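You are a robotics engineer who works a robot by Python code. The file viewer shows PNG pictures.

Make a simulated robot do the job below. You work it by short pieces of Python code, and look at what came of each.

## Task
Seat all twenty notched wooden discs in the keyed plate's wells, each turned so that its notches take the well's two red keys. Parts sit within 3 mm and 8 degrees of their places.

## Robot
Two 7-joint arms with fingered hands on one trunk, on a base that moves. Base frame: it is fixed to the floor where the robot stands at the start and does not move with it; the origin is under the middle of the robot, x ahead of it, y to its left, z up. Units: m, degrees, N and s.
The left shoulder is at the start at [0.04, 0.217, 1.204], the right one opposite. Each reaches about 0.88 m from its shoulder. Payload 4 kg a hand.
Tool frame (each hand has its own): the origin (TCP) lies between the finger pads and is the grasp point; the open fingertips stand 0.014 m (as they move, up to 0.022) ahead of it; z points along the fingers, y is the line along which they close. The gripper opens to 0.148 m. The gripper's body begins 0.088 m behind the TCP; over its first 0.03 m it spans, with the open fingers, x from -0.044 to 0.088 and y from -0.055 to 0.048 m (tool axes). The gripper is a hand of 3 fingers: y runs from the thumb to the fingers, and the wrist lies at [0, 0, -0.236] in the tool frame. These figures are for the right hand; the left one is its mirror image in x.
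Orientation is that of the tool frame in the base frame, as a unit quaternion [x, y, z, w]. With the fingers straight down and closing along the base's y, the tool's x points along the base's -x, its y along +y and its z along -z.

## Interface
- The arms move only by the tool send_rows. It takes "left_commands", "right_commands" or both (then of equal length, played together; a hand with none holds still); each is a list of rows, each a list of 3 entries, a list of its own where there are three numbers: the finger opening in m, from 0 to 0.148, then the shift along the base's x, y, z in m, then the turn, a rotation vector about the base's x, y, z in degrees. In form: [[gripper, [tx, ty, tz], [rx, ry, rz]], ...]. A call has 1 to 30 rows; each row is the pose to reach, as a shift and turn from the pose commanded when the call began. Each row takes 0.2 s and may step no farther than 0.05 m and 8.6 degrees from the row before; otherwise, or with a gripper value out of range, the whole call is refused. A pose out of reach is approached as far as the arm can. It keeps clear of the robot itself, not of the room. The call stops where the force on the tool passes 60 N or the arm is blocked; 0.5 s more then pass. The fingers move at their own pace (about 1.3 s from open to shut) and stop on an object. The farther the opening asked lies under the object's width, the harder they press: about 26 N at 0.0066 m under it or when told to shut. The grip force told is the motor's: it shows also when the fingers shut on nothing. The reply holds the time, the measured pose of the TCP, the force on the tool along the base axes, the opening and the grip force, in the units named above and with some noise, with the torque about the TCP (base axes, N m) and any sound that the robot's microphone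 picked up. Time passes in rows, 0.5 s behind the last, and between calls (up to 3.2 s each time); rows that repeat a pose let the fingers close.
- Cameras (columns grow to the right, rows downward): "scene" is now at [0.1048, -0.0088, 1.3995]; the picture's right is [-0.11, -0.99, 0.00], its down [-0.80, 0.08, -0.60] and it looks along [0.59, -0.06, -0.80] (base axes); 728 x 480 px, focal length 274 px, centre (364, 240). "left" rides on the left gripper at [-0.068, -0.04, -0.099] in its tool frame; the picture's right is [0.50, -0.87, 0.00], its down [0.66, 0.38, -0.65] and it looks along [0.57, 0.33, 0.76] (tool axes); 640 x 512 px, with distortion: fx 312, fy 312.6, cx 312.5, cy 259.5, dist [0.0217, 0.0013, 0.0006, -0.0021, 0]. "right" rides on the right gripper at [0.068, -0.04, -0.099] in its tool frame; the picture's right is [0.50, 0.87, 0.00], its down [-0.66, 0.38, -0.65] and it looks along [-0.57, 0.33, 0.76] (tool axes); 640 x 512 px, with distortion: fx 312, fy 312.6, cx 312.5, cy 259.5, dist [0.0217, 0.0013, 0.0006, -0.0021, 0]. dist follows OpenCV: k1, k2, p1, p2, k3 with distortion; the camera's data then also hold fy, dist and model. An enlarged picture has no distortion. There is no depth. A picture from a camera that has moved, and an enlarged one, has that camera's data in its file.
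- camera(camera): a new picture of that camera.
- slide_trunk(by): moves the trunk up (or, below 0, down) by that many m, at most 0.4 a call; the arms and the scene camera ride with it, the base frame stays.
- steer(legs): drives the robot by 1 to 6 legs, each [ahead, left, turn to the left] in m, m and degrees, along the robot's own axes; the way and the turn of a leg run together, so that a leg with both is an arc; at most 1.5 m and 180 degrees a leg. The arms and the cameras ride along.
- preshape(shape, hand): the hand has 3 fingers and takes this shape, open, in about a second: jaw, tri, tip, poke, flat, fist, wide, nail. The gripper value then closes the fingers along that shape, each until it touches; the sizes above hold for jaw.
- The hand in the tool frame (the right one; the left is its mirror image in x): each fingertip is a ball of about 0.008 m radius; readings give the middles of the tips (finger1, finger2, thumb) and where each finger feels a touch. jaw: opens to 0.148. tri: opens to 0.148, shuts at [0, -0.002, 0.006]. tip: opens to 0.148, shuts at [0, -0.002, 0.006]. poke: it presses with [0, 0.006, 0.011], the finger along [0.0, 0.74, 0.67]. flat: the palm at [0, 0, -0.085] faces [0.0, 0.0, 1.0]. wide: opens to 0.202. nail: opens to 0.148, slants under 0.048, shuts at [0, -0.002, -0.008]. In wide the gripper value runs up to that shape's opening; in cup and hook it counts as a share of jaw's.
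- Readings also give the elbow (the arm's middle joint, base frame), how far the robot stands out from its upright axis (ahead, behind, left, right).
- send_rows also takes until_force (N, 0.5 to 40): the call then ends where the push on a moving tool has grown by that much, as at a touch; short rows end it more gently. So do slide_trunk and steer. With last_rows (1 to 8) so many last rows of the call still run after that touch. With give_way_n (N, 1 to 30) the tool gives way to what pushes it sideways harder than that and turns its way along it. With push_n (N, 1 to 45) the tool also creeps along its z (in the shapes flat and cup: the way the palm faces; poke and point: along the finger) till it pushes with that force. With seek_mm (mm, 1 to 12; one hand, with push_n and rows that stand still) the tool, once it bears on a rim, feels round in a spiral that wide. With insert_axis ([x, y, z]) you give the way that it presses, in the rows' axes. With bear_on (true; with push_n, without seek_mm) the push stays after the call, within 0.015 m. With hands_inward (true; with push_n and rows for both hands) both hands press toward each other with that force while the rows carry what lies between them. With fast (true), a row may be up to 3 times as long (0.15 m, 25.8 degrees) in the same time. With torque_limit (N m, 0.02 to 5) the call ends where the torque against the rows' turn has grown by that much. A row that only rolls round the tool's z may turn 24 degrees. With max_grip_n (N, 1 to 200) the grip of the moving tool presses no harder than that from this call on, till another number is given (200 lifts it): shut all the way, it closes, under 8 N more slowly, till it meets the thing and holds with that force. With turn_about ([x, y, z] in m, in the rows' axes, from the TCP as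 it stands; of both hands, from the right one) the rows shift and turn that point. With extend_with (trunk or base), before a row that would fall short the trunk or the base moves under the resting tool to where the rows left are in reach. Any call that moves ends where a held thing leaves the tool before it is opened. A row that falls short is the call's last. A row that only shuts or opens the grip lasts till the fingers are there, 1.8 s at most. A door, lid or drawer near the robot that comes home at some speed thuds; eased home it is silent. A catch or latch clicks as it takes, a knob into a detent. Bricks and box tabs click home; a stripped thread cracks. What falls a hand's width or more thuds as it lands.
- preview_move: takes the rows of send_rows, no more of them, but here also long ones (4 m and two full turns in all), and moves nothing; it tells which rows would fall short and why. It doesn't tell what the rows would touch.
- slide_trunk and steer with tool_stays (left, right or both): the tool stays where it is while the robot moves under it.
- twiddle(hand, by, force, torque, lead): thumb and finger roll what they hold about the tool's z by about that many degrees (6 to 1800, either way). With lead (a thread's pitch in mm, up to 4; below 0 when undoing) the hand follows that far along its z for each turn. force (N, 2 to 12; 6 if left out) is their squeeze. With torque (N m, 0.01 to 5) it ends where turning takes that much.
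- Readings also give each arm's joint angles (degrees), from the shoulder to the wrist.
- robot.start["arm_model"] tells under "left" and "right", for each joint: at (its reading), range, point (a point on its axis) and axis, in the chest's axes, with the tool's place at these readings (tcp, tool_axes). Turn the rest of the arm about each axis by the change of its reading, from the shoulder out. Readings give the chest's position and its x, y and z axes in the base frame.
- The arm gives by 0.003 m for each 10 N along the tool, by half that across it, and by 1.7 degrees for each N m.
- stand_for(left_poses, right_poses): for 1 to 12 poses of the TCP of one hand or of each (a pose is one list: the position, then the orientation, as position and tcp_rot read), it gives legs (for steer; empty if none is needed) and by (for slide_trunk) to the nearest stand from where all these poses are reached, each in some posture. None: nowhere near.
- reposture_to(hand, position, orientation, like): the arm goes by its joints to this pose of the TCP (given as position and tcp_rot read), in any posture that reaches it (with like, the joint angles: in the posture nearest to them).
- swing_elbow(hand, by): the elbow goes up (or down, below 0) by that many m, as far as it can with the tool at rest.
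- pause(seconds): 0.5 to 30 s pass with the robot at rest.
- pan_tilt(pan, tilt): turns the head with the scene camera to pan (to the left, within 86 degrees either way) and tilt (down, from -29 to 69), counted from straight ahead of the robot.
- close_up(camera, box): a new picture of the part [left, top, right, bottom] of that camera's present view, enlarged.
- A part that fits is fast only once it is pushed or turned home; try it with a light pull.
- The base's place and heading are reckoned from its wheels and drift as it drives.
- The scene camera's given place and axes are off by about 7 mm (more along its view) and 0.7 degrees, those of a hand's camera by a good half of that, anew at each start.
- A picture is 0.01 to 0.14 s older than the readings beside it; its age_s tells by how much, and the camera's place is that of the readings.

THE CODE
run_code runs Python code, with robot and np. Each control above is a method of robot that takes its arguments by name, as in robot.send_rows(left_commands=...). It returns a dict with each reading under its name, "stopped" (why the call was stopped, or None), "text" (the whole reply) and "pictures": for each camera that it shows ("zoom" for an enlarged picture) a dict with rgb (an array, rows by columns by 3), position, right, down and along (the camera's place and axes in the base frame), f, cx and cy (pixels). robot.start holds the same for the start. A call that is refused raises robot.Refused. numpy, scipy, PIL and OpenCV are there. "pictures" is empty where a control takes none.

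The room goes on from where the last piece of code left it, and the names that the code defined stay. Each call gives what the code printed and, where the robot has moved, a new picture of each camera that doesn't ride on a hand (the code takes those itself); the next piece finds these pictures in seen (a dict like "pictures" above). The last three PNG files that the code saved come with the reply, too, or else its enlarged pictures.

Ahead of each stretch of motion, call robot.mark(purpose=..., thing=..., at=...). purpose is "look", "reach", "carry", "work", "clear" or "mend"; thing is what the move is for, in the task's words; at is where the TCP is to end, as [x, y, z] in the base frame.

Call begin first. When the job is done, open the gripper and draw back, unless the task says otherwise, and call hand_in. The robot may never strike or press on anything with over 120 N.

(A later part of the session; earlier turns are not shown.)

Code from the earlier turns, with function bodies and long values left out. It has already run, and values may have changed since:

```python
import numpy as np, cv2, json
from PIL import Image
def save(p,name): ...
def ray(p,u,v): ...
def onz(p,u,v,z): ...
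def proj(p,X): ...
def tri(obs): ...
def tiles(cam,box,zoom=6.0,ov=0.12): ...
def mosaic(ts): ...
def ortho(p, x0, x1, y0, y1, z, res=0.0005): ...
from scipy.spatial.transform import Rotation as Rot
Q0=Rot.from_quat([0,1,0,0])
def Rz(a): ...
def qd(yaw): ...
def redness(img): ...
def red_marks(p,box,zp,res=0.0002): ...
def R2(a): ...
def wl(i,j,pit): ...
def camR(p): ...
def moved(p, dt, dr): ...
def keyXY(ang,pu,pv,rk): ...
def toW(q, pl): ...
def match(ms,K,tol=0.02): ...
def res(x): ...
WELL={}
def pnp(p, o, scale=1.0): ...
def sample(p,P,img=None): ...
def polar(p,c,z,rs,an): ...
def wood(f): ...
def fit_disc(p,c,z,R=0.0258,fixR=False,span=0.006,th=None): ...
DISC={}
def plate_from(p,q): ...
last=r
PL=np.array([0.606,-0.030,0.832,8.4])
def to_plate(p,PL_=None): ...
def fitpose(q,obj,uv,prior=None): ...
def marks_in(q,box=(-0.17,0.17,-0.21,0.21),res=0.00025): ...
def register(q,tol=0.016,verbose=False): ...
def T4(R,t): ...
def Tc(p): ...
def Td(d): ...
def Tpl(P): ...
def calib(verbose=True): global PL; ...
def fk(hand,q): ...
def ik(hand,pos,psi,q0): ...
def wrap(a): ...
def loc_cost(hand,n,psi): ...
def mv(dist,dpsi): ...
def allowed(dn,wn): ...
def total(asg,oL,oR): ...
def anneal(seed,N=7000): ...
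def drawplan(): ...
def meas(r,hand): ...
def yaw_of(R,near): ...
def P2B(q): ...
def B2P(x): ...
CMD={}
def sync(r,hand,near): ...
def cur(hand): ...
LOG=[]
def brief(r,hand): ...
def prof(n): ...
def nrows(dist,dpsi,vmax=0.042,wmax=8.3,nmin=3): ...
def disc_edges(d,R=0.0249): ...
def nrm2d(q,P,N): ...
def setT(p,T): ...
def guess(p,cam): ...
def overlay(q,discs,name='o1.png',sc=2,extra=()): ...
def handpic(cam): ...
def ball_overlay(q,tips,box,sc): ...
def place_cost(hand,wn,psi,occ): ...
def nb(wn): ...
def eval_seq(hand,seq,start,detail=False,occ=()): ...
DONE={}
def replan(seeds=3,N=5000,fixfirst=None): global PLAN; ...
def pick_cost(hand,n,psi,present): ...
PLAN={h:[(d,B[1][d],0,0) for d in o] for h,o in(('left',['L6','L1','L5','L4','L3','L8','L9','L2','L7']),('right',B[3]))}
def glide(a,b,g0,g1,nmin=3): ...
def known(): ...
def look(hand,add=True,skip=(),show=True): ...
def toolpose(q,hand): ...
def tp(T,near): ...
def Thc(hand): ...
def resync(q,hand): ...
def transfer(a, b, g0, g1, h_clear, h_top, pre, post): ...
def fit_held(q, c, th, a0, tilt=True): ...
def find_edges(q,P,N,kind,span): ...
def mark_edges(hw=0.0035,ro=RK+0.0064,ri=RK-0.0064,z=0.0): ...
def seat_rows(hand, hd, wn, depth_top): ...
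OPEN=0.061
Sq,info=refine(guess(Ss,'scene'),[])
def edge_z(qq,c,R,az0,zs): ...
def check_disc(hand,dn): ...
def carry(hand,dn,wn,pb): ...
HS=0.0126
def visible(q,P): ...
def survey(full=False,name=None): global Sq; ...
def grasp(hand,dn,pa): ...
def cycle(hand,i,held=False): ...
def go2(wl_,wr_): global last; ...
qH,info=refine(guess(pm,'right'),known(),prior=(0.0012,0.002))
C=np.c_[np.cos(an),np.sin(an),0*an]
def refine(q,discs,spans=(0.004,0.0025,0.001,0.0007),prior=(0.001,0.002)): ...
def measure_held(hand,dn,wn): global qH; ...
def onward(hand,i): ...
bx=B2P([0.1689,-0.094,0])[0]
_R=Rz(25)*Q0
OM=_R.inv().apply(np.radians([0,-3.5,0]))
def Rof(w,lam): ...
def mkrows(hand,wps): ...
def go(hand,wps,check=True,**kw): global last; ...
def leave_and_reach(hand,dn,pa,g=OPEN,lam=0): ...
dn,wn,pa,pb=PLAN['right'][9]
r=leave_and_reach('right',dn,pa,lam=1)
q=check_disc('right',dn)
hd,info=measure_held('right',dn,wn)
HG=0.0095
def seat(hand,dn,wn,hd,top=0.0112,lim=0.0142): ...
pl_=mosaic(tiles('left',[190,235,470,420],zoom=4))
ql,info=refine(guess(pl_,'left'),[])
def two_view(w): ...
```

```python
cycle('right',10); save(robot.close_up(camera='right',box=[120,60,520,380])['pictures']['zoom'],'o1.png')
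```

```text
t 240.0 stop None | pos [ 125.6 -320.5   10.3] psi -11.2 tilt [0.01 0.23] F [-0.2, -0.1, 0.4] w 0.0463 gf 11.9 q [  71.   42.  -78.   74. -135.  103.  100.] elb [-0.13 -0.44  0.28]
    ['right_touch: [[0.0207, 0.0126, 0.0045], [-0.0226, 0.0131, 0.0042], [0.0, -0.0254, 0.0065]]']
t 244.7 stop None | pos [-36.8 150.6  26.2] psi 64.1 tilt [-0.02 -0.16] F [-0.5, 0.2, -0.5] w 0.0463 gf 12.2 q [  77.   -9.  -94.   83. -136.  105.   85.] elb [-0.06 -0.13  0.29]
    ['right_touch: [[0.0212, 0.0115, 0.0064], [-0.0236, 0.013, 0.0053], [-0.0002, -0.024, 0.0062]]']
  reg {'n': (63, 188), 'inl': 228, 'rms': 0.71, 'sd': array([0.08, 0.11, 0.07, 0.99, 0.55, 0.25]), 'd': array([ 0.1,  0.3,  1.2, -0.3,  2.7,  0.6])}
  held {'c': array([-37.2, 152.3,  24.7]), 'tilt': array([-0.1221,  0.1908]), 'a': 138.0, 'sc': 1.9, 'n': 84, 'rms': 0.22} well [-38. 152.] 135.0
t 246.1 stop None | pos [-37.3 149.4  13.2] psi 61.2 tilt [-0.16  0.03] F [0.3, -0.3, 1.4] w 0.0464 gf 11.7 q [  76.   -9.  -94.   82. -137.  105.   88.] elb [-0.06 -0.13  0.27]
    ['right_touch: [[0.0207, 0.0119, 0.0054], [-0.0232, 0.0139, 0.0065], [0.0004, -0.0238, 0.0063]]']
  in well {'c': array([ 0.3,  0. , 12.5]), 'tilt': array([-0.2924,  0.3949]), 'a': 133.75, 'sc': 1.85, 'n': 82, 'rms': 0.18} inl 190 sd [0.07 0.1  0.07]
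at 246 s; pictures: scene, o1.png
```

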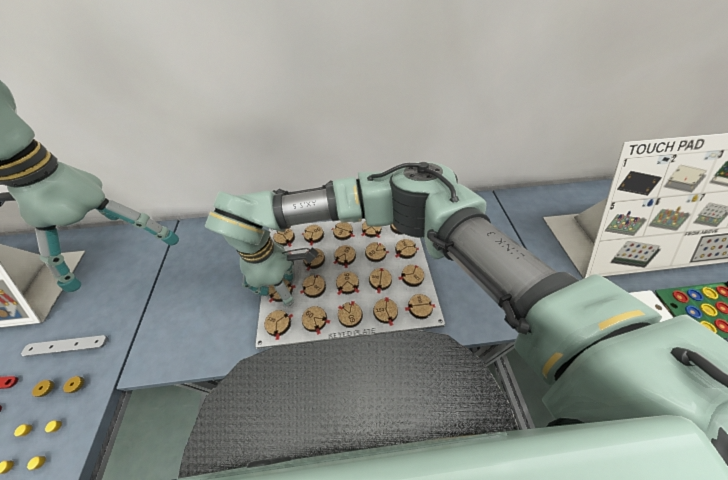

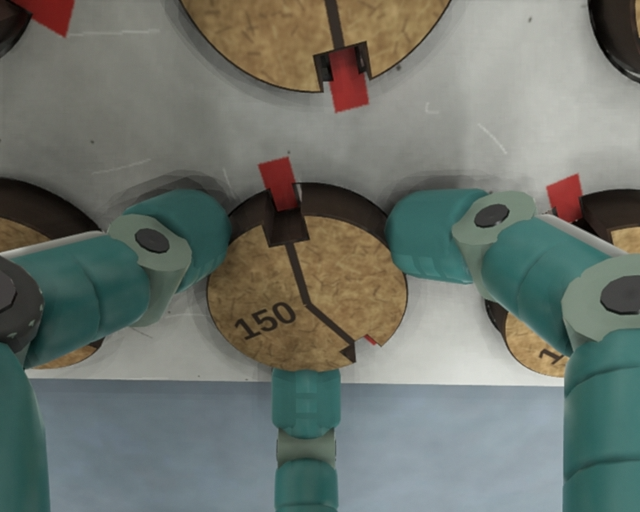

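```python
a=cur('right'); b=np.array([-0.02,-0.30,0.20,a[3]]); n=15
w=[[*a,0.058],[a[0],a[1],a[2]+0.008,a[3],0.058],[a[0],a[1],a[2]+0.024,a[3],0.058]]
for t in prof(n):
    x=a+(b-a)*t; x[2]=a[2]+0.024+(b[2]-a[2]-0.024)*(1-(1-t)**1.8); w.append([*x,0.058+0.09*t])
robot.mark(purpose='clear',thing='keyed plate',at=P2B(b[:3]).tolist())
r=go('right',w); brief(r,'right')
survey(full=True,name='o1.png')
pl_=mosaic(tiles('left',[190,235,470,420],zoom=4)); qL,i1=refine(guess(pl_,'left'),[])
pr_=mosaic(tiles('right',[150,170,490,410],zoom=4)); qR,i2=refine(guess(pr_,'right'),[]); print(i1,i2)
for w_ in sorted(WELL):
    res=[]
    for ql in(qL,qR):
        try: x=two_view(w_)
        except Exception: x=None
        if x and x[3]>55: res.append((float(x[0]),float(x[1])))
    h=fit_held(Sq,np.r_[DISC[DONE[w_]]['q'],HS],WELL[w_]['th'],WELL[w_]['a'])
    print(w_,WELL[w_]['th'],'top mm',res,'tilt',np.round(h['tilt'],1),'turn',round(h['a']-WELL[w_]['a'],1))
Image.fromarray(ortho(Sq,-0.17,0.17,-0.21,0.21,0.0126,0.0004)).save('o2.png'); save(pr_,'o3.png')
```

```text
t 251.8 stop None | pos [ -18.2 -299.9  199.9] psi 61.2 tilt [-0.09 -0.07] F [0.9, -0.2, -0.1] w 0.1476 gf 0.1 q [ 101.   60.  -90.  116. -121.  118.   46.] elb [-0.2  -0.52  0.41]
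  survey 333 (3, 0):150 (0.2,0.7) -0.5; (3, 2):180 (0.2,-0.1) +0.5; (2, 0):180 (-0.3,0.4) +0.5; (1, 2):90 (0.1,-0.2) -0.5; (3, 1):90 (0.2,0.7) -0.5; (0, 0):120 (0.1,0.7) +1.0; (0, 1):60 (-0.2,-0.1) +1.5; (0, 2):60 (-0.0,0.6) +0.0; (3, 3):90 (-0.2,0.6) +0.0; (2, 4):150 (0.7,-0.0) +0.5; (1, 3):180 (-0.0,-0.6) +0.0; (2, 2):60 (0.0,-0.4) -0.5; (2, 1):120 (0.2,-0.6) +0.0; (0, 3):150 (-0.5,0.1) +0.5; (1, 1):120 (0.5,0.2) +0.0; (0, 4):180 (0.7,0.1) +0.0; (1, 4):120 (0.7,-0.1) +0.0; (2, 3):60 (-0.4,-0.1) +0.5; (3, 4):90 (0.5,-0.7) +0.5; (1, 0):150 (0.6,-0.2) -0.5
{'n': (262, 0), 'inl': 262, 'rms': 0.38, 'sd': array([0.2 , 0.1 , 0.17, 0.28, 0.36, 0.28]), 'd': array([ 0.3, -0.9, -0.5, -0.1,  0.3,  0.3])} {'n': (282, 0), 'inl': 271, 'rms': 0.41, 'sd': array([0.17, 0.07, 0.15, 0.28, 0.35, 0.24]), 'd': array([-0.9, -0.5,  0.6, -2.2,  0.3, -0.2])}
(0, 0) 120 top mm [(12.9, 0.2), (12.8, 0.0)] tilt [-0.2  0.3] turn 1.2
(0, 1) 60 top mm [(12.9, 0.0), (12.9, 0.0)] tilt [0.  0.4] turn 1.2
(0, 2) 60 top mm [(12.8, 0.1), (12.9, 0.1)] tilt [-0.1  0.4] turn 0.0
(0, 3) 150 top mm [(12.9, 0.1), (12.8, 0.0)] tilt [0.  0.4] turn 0.2
(0, 4) 180 top mm [(12.8, 0.0), (12.8, 0.0)] tilt [0.1 0.5] turn 0.0
(1, 0) 150 top mm [(12.8, 0.0)] tilt [-0.2  0.3] turn -0.8
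(1, 1) 120 top mm [(12.7, 0.0)] tilt [-0.1  0.4] turn 0.0
(1, 2) 90 top mm [(12.9, 0.0)] tilt [0.1 0.4] turn -0.2
(1, 3) 180 top mm [(12.9, 0.0)] tilt [-0.   0.4] turn 0.2
(1, 4) 120 top mm [(12.9, 0.1)] tilt [0.1 0.4] turn 0.0
(2, 0) 180 top mm [(12.9, 0.1), (12.8, 0.0)] tilt [-0.4  0.4] turn 0.5
(2, 1) 120 top mm [(12.8, 0.1), (12.9, 0.1)] tilt [-0.2  0.4] turn -0.2
(2, 2) 60 top mm [(12.8, 0.1), (12.9, 0.1)] tilt [-0.1  0.3] turn -0.2
(2, 3) 60 top mm [(12.8, 0.1), (12.8, 0.0)] tilt [0.1 0.6] turn 0.2
(2, 4) 150 top mm [(12.7, 0.0), (12.9, 0.1)] tilt [0.1 0.6] turn 0.5
(3, 0) 150 top mm [(12.7, 0.1), (12.8, 0.0)] tilt [-0.1  0.5] turn -0.8
(3, 1) 90 top mm [(12.7, 0.1), (12.9, 0.0)] tilt [-0.1  0.6] turn -0.5
(3, 2) 180 top mm [(12.8, 0.0), (12.9, 0.1)] tilt [0.1 0.6] turn 0.2
(3, 3) 90 top mm [(12.8, 0.1), (12.8, 0.0)] tilt [0.1 0.4] turn 0.0
(3, 4) 90 top mm [(12.7, 0.0), (12.8, 0.0)] tilt [0.  0.5] turn 0.5
at 252 s; pictures: scene, o1.png, o2.png, o3.png
```

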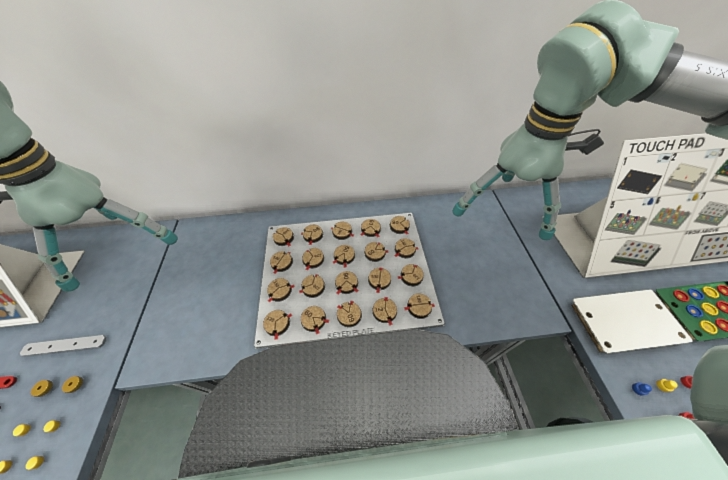

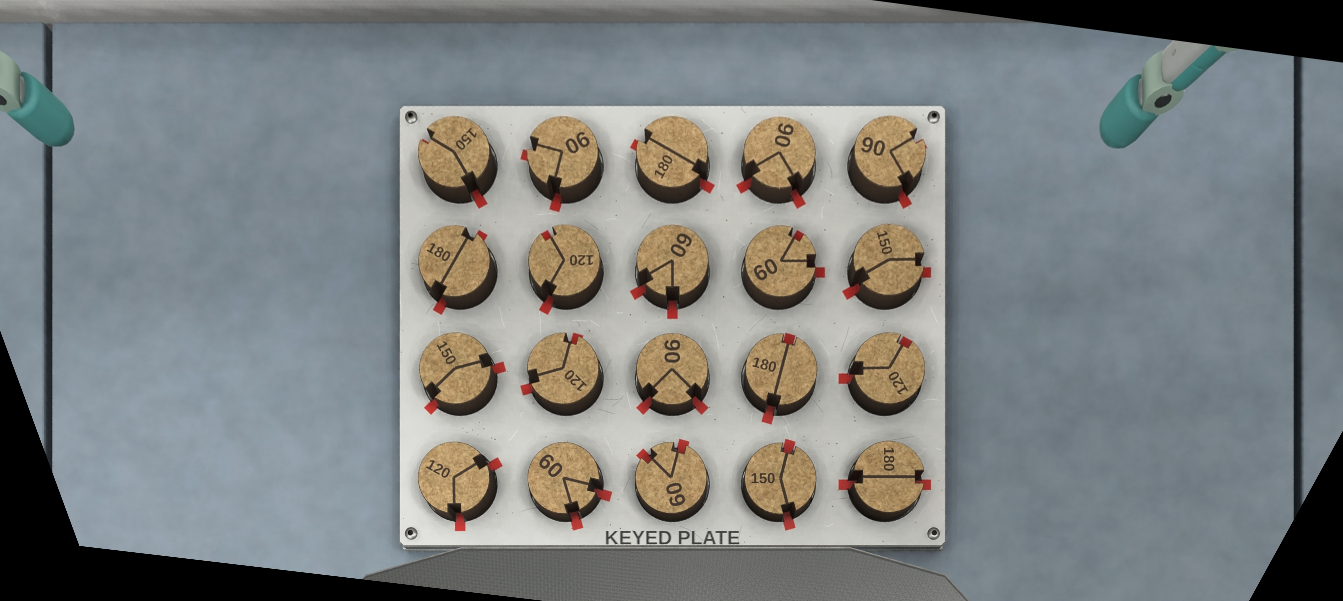

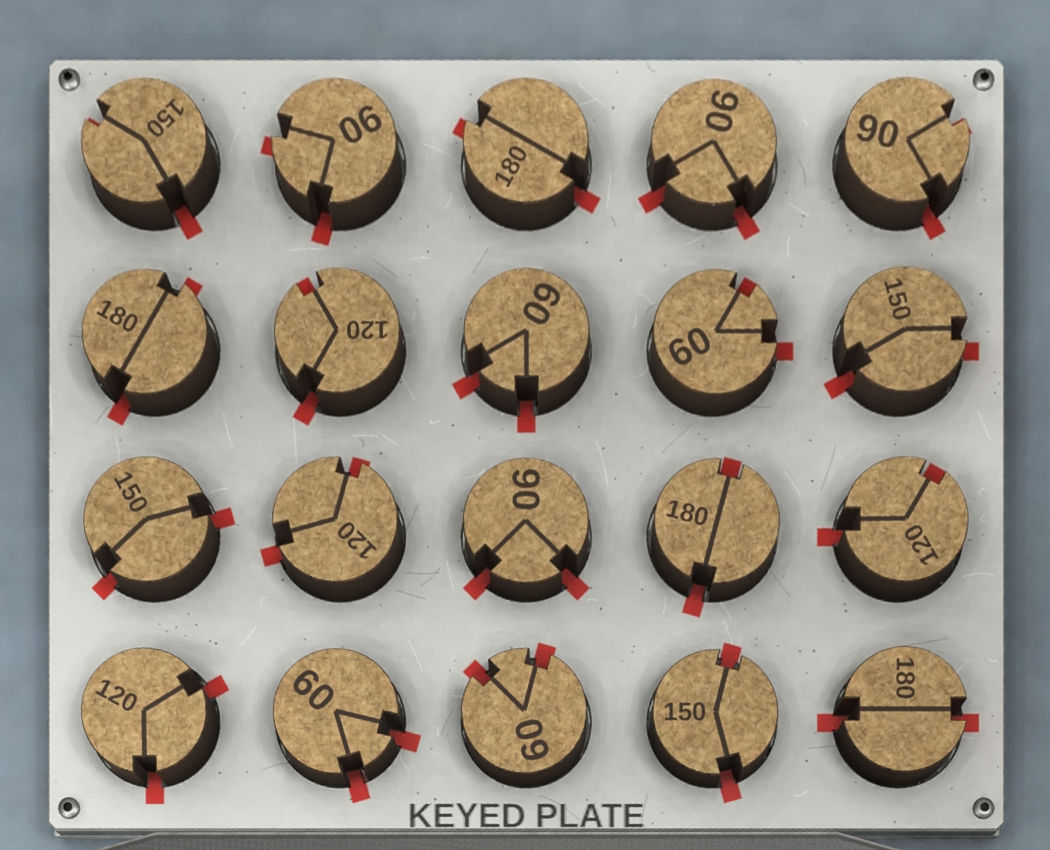

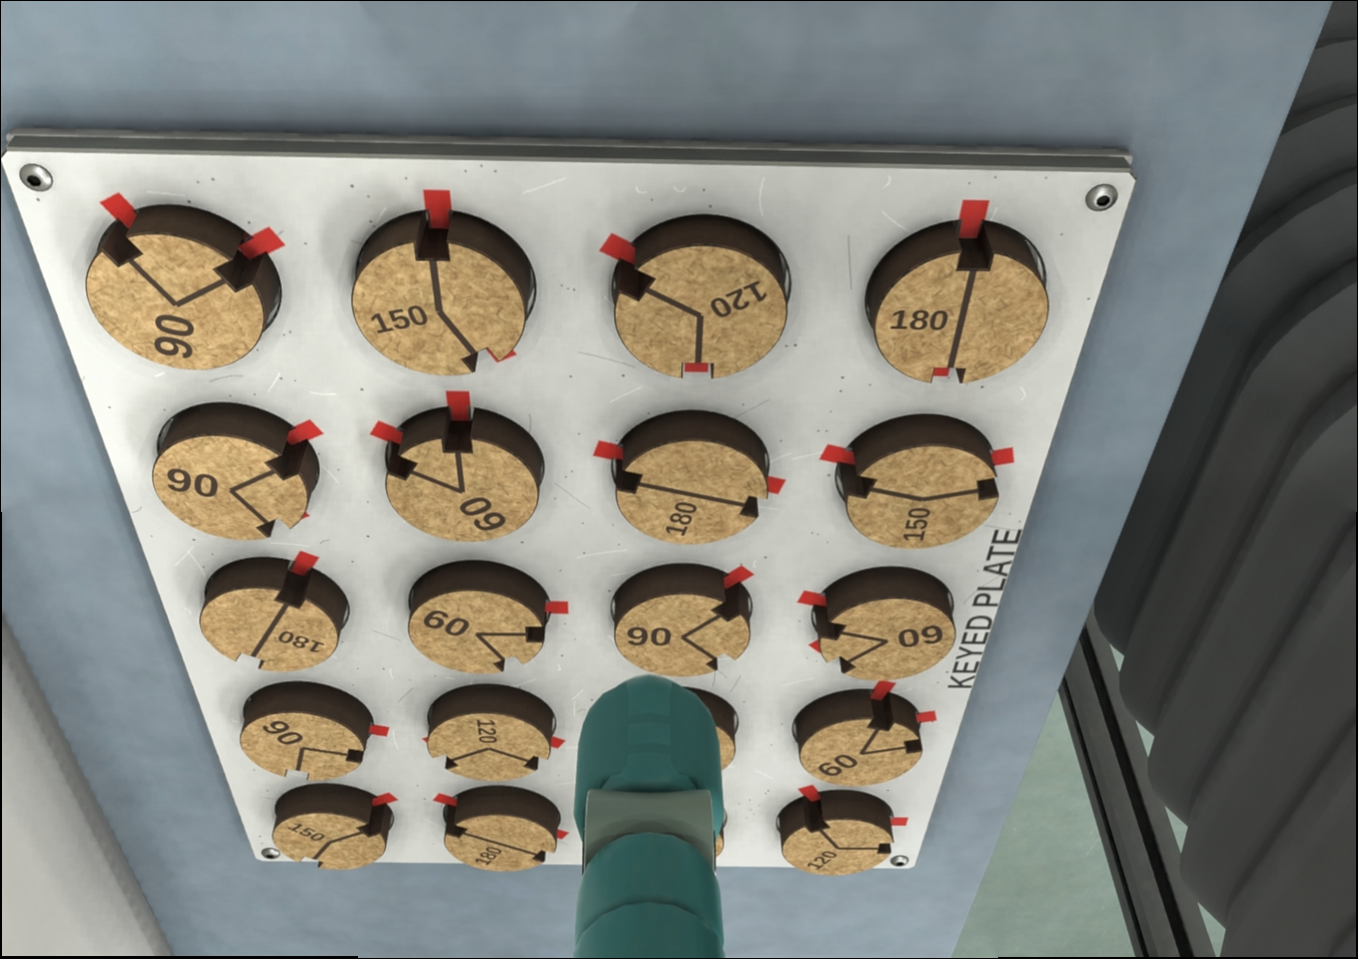

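Request:
hand_in()

```text
Handed in.
```

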